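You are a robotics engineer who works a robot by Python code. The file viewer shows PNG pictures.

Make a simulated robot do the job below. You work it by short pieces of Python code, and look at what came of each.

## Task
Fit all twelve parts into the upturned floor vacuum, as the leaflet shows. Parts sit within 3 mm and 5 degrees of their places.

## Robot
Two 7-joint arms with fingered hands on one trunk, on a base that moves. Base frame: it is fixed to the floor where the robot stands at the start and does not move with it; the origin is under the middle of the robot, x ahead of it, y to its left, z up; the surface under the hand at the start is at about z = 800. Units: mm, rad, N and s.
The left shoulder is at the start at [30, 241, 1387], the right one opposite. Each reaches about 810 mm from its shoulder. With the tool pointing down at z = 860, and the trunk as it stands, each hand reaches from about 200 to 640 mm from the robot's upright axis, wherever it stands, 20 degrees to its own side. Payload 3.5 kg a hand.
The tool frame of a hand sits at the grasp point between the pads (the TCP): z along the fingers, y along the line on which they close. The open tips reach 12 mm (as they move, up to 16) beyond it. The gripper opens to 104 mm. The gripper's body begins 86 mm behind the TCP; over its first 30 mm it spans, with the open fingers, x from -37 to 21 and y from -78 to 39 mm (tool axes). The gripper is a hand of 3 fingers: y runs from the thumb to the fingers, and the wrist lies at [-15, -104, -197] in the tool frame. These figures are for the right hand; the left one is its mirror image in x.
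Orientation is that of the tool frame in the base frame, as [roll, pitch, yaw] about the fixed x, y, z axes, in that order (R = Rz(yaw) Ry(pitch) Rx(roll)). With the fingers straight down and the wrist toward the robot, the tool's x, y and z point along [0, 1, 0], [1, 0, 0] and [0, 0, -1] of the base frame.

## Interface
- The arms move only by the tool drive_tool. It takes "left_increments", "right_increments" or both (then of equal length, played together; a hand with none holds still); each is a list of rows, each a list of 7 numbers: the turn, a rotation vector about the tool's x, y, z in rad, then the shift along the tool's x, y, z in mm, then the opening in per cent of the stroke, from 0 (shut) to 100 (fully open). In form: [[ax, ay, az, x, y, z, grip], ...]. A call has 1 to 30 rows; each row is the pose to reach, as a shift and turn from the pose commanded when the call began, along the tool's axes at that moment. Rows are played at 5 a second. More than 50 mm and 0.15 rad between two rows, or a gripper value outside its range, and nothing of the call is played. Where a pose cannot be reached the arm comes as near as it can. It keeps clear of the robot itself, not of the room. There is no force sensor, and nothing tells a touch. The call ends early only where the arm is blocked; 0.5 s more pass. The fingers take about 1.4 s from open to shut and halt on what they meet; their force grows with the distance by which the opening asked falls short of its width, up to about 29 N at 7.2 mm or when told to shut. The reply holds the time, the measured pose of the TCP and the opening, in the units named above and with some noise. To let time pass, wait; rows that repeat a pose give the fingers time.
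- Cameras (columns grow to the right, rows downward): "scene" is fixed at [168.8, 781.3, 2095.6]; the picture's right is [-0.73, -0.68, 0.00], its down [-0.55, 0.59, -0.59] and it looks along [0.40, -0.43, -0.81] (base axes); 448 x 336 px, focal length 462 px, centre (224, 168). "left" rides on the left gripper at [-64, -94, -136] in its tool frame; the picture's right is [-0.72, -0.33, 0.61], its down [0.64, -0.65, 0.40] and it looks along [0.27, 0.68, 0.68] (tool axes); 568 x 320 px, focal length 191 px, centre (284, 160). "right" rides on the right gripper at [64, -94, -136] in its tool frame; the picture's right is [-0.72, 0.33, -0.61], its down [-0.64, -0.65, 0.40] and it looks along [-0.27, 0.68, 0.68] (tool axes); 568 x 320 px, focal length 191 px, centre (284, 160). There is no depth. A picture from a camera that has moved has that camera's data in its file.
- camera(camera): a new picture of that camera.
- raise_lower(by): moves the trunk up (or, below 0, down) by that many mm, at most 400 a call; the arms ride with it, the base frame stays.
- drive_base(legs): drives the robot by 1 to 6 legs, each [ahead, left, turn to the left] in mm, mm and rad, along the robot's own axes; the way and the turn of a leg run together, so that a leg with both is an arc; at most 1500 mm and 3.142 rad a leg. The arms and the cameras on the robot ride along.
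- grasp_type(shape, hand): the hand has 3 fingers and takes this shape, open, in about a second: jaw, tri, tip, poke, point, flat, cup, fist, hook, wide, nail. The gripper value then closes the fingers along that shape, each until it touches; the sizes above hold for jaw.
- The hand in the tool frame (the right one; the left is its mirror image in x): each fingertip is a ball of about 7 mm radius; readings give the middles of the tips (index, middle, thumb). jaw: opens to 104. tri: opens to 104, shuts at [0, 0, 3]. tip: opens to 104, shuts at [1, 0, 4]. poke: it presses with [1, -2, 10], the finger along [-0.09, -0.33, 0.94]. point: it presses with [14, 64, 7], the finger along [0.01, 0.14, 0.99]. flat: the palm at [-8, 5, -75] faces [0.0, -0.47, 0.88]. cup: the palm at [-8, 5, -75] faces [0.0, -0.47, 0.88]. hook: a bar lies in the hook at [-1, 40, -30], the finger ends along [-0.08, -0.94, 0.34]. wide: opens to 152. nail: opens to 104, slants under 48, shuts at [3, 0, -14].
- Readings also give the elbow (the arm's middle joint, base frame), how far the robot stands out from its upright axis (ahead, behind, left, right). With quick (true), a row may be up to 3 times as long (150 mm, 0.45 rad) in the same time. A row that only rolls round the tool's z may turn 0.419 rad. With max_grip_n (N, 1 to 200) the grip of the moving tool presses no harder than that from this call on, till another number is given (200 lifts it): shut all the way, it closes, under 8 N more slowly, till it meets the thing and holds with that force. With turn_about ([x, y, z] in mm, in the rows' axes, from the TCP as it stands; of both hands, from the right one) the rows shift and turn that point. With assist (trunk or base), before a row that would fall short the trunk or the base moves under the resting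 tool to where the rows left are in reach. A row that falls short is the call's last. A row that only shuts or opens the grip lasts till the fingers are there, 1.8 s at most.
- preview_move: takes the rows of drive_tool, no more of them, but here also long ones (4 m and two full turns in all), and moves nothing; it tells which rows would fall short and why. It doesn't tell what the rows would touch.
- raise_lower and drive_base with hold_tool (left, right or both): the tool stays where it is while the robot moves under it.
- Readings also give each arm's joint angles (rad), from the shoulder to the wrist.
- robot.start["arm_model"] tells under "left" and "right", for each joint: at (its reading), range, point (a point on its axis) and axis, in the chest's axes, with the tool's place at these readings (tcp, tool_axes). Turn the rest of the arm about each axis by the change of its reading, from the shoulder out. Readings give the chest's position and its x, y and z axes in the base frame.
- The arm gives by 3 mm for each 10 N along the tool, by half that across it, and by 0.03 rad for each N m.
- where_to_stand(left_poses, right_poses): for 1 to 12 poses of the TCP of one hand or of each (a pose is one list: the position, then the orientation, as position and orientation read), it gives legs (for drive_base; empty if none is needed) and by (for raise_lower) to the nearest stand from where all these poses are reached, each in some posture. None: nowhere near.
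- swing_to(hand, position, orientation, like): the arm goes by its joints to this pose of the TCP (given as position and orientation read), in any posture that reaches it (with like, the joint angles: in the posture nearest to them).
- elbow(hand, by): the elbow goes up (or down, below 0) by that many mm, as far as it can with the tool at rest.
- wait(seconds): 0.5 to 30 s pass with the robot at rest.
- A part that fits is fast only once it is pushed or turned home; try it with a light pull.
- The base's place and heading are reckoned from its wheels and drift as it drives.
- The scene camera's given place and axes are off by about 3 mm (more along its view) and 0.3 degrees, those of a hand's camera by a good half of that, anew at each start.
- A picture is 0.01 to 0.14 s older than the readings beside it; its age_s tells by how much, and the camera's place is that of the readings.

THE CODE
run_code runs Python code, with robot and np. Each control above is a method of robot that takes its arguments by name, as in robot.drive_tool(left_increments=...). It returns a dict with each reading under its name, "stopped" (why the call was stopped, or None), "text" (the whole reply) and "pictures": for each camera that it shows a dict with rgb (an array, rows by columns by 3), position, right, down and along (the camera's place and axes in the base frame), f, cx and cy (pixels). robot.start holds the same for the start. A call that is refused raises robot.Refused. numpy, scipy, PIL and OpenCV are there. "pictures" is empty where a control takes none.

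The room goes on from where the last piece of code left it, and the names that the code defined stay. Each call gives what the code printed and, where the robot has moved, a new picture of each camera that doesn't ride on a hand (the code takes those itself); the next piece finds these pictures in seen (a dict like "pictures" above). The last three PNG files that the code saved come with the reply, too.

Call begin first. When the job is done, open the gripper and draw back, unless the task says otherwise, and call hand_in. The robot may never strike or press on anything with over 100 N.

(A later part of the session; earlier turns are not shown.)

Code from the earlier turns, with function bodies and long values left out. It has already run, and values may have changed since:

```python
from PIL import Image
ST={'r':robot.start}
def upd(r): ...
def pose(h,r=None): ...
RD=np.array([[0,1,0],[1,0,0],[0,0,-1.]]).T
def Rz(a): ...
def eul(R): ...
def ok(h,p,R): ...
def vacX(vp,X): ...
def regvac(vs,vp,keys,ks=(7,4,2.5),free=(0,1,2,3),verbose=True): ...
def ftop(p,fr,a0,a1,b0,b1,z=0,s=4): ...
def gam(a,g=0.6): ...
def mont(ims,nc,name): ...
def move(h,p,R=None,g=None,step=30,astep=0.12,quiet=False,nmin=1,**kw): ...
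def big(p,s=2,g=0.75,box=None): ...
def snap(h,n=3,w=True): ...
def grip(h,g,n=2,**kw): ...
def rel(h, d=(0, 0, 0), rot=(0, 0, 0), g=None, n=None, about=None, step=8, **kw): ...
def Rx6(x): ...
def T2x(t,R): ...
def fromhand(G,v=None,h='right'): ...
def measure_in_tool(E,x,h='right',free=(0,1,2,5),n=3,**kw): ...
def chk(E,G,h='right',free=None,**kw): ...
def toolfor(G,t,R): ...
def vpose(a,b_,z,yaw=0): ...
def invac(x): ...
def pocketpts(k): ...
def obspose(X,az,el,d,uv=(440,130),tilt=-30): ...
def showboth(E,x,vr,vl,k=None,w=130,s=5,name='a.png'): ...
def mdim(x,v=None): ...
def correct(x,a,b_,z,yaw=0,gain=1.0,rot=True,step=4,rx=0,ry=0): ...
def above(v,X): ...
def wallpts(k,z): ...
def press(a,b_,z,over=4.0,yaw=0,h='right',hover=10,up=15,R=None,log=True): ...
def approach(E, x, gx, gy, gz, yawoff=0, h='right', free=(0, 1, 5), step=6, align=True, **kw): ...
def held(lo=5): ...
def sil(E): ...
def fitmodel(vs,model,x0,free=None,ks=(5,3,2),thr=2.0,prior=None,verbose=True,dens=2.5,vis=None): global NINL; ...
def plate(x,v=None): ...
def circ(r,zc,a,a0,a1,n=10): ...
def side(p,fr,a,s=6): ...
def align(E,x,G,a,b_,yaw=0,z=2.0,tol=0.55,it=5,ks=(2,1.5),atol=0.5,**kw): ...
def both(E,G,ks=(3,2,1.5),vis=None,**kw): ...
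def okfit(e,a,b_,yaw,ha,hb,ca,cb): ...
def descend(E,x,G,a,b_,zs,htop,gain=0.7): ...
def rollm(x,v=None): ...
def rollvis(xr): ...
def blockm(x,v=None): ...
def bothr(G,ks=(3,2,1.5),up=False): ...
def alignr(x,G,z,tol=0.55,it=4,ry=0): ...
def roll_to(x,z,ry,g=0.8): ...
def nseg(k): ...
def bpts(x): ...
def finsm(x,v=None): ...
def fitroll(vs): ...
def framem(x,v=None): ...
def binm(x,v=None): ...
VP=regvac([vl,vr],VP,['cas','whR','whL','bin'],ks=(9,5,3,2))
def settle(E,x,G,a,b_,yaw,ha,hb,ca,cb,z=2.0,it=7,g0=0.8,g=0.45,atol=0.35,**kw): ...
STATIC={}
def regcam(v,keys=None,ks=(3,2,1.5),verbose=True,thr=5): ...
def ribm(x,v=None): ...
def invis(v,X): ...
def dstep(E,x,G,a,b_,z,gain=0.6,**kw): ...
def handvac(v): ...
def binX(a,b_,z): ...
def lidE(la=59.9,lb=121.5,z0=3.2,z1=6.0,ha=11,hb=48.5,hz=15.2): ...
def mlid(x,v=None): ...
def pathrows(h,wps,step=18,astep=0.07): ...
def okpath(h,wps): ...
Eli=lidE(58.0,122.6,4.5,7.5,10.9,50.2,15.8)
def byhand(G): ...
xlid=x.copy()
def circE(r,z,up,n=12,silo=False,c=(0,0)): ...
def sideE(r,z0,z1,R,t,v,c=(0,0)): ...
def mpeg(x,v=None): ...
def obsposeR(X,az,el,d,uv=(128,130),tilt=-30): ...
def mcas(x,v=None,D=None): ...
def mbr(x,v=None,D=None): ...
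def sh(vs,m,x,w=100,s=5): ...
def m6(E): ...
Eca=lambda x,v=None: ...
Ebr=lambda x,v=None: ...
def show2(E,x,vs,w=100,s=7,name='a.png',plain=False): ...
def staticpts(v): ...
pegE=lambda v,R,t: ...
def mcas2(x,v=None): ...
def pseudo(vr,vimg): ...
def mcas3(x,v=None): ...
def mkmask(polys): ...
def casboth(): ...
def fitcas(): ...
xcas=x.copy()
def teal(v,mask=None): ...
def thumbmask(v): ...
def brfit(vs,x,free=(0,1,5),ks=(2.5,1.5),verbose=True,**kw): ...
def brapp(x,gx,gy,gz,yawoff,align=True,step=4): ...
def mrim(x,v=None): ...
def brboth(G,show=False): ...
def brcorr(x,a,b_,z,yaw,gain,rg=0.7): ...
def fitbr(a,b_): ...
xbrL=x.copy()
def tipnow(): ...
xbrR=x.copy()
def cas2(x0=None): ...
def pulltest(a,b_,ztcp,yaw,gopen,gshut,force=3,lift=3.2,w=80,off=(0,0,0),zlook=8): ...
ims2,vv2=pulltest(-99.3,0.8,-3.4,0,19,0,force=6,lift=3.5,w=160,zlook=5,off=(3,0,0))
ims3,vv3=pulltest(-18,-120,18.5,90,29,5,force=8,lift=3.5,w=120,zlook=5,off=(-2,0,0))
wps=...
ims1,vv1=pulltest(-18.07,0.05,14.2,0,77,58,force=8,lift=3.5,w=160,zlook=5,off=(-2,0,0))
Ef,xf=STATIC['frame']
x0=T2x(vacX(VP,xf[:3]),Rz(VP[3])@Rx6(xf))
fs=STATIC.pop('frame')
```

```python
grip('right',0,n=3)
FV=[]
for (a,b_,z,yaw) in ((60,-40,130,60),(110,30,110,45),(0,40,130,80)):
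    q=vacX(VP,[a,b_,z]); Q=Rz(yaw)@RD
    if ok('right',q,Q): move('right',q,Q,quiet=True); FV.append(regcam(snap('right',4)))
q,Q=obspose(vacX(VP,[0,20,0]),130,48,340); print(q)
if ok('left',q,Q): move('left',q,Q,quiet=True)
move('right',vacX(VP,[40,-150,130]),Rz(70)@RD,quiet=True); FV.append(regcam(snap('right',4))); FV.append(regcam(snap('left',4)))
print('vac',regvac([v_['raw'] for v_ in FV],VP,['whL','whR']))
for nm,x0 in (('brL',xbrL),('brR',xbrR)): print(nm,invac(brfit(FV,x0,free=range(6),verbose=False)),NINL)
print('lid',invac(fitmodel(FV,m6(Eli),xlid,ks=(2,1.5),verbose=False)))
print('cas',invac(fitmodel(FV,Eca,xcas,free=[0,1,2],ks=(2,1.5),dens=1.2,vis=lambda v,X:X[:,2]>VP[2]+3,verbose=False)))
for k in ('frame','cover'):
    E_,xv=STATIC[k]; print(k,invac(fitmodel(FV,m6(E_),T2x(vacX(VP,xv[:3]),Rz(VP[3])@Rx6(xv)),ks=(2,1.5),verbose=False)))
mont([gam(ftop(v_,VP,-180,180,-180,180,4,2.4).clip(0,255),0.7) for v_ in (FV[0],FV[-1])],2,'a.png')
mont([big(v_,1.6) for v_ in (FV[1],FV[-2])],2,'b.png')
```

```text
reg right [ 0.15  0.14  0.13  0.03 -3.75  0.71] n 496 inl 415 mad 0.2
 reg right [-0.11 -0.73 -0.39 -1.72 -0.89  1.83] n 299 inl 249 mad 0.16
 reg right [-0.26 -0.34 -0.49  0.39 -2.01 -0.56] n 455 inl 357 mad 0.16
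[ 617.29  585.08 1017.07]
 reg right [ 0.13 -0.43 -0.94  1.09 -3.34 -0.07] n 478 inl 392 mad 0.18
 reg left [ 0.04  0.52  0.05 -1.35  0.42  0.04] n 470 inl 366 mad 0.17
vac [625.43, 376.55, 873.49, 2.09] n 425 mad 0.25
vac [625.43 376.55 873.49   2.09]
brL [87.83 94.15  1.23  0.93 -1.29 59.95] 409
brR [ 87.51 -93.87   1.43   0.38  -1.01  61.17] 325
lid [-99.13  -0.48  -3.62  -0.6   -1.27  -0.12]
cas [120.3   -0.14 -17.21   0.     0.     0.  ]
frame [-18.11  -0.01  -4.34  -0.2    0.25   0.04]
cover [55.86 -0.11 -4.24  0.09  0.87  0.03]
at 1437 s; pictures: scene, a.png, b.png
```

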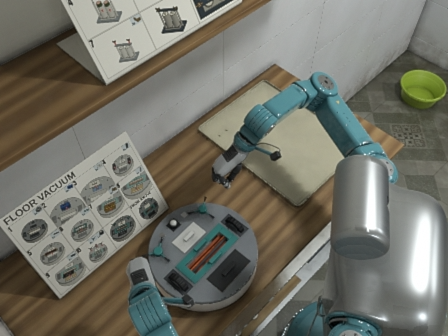

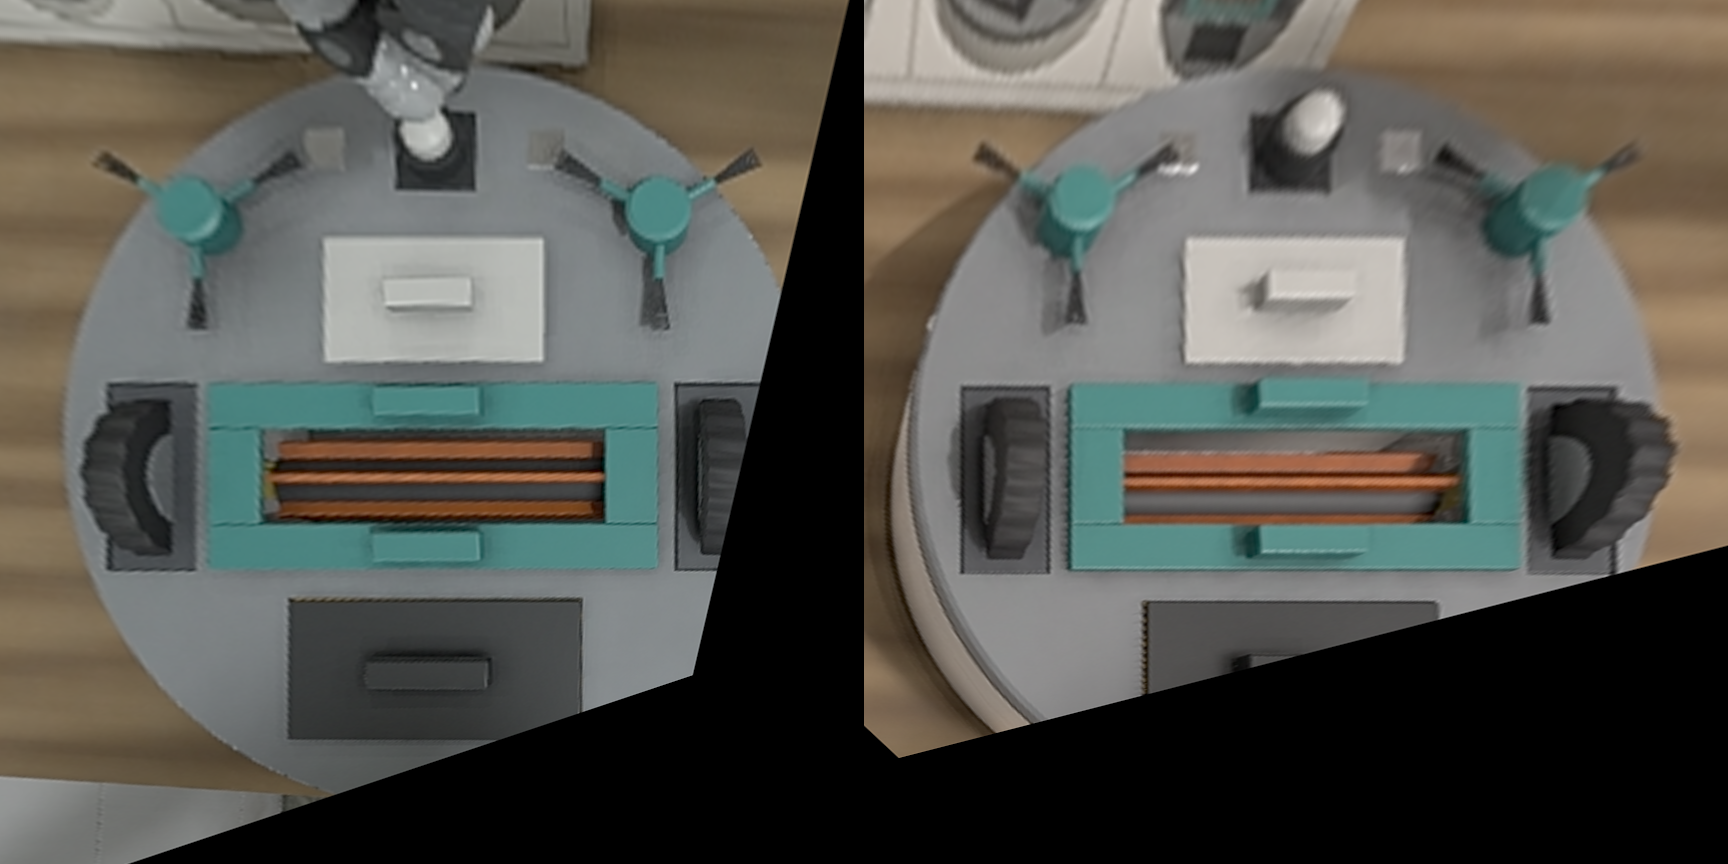

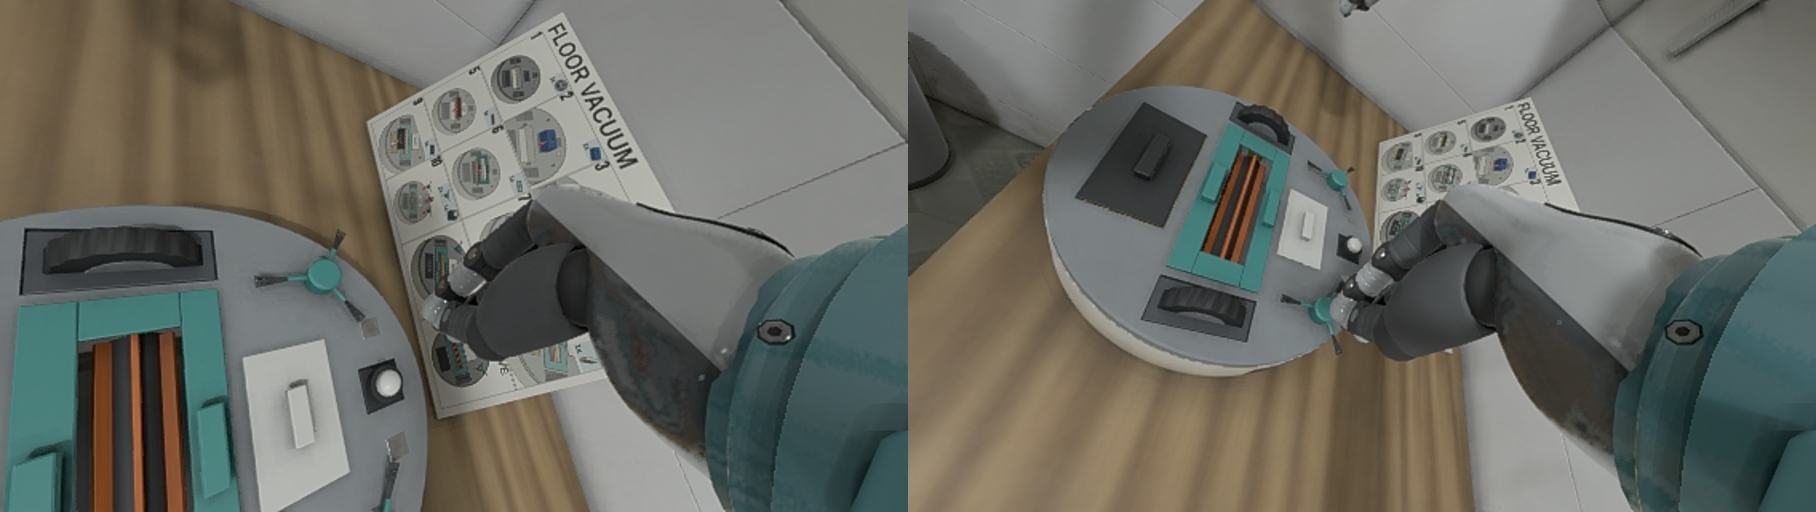

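```python
for h,cands in (('right',[([640,0,1020],Rz(75)@RD),([660,-60,1000],Rz(70)@RD)]),('left',[([470,640,1070],pose('left')[1]),([520,640,1060],pose('left')[1])])):
    for q,Q in cands:
        if ok(h,q,Q): move(h,q,Q); break
grip('right',100,n=8,max_grip_n=200); grip('left',100,n=8)
upd(robot.wait(seconds=3))
vr=snap('right'); vl=snap('left',w=False); print(ST['r']['right_opening'],ST['r']['left_opening'],pose('right')[0],pose('left')[0])
print(regvac([vr,vl],VP,['whL','whR']))
sc=robot.camera(camera='scene')['pictures']['scene']
mont([big(vr,1.6),big(vl,1.6)],2,'a.png'); Image.fromarray(big(sc,2.5)).save('b.png')
```

```text
right at [ 643.2    1.5 1020. ] err [3.2 1.5 0. ] ang [ 0.4 -0.  -0.2] open 0.0 elb [503.3, -311.2, 1071.2] q [2.07, 1.63, -1.16, 2.2, 2.08, -1.44, -0.15]
left at [ 466.2  638.4 1073.5] err [-3.8 -1.6  3.5] ang [ 0.1 -0.  -0.1] open 0.1 elb [121.6, 694.2, 1062.5] q [1.68, 1.31, -0.72, 1.81, 1.95, -1.39, -0.26]
96.5 96.2 [ 642.7   -0.4 1019.1] [ 466.6  638.3 1073.3]
vac [625.76, 376.22, 872.85, 2.11] n 225 mad 0.23
[625.76 376.22 872.85   2.11]
at 1465 s; pictures: scene, a.png, b.png
```

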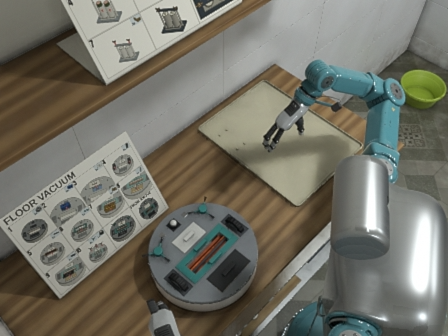

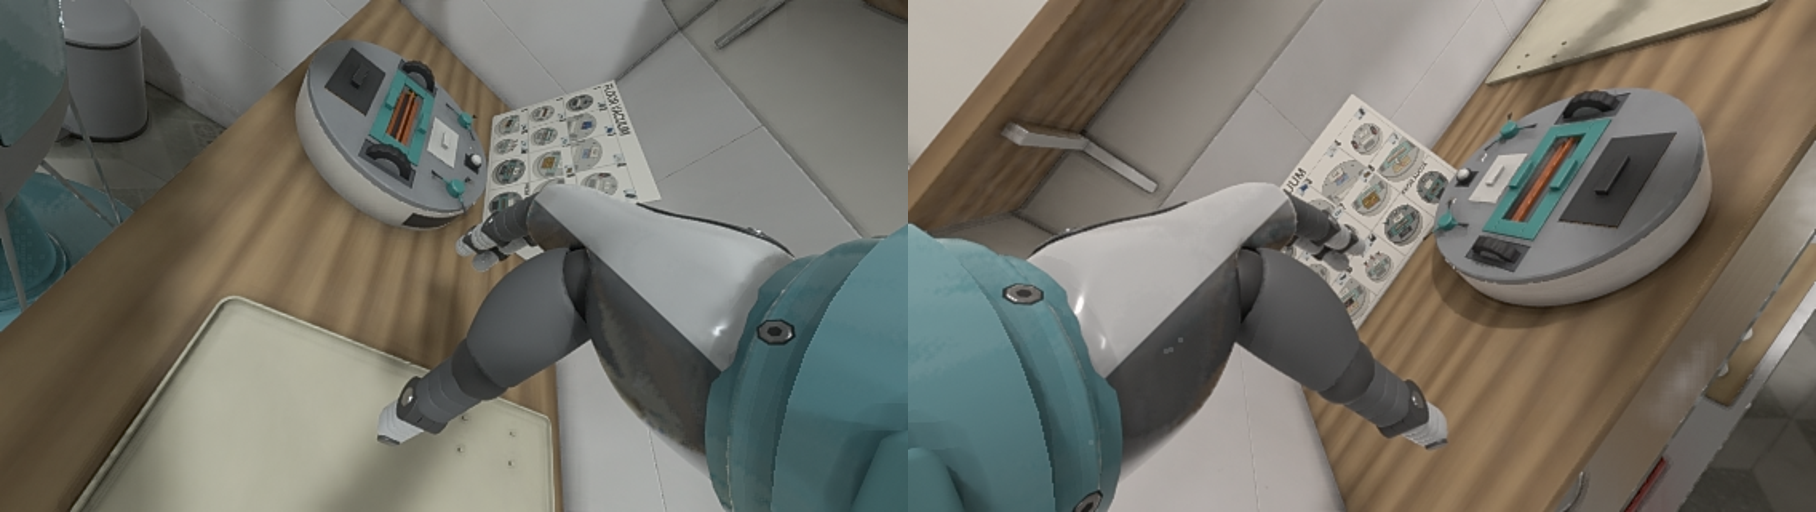

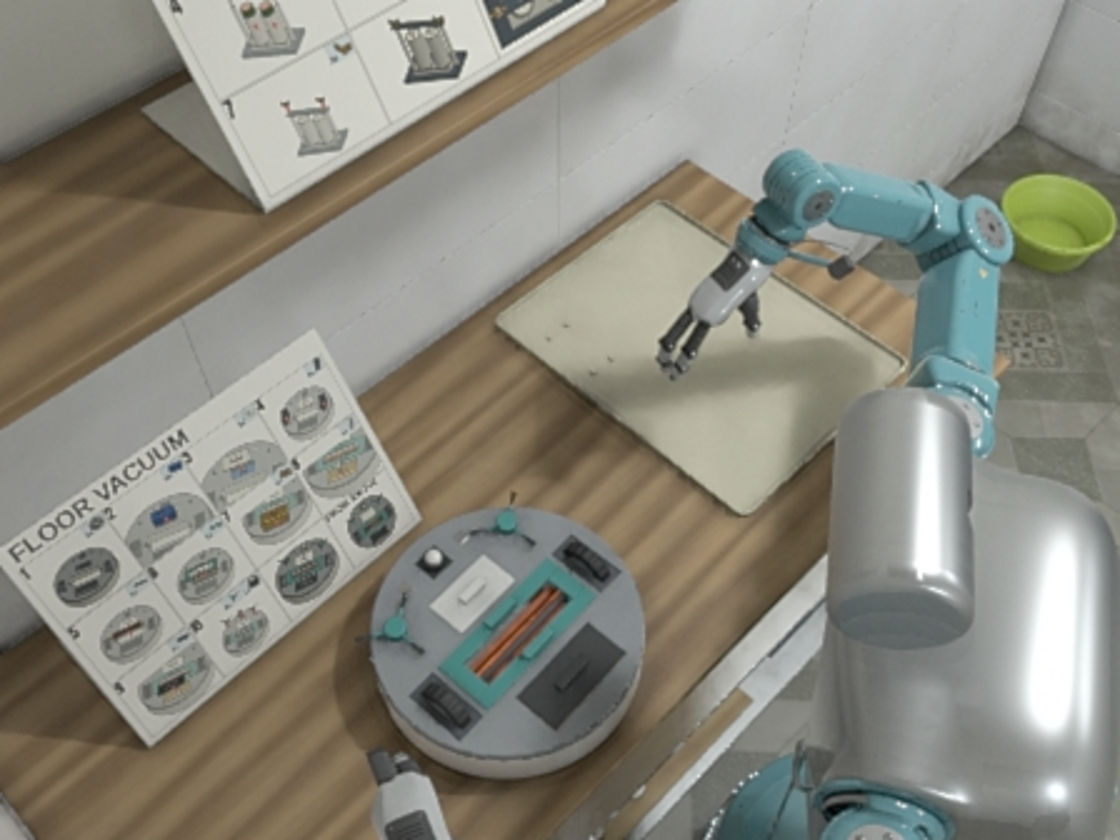

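Request:
hand_in()

```text
Handed in.
```

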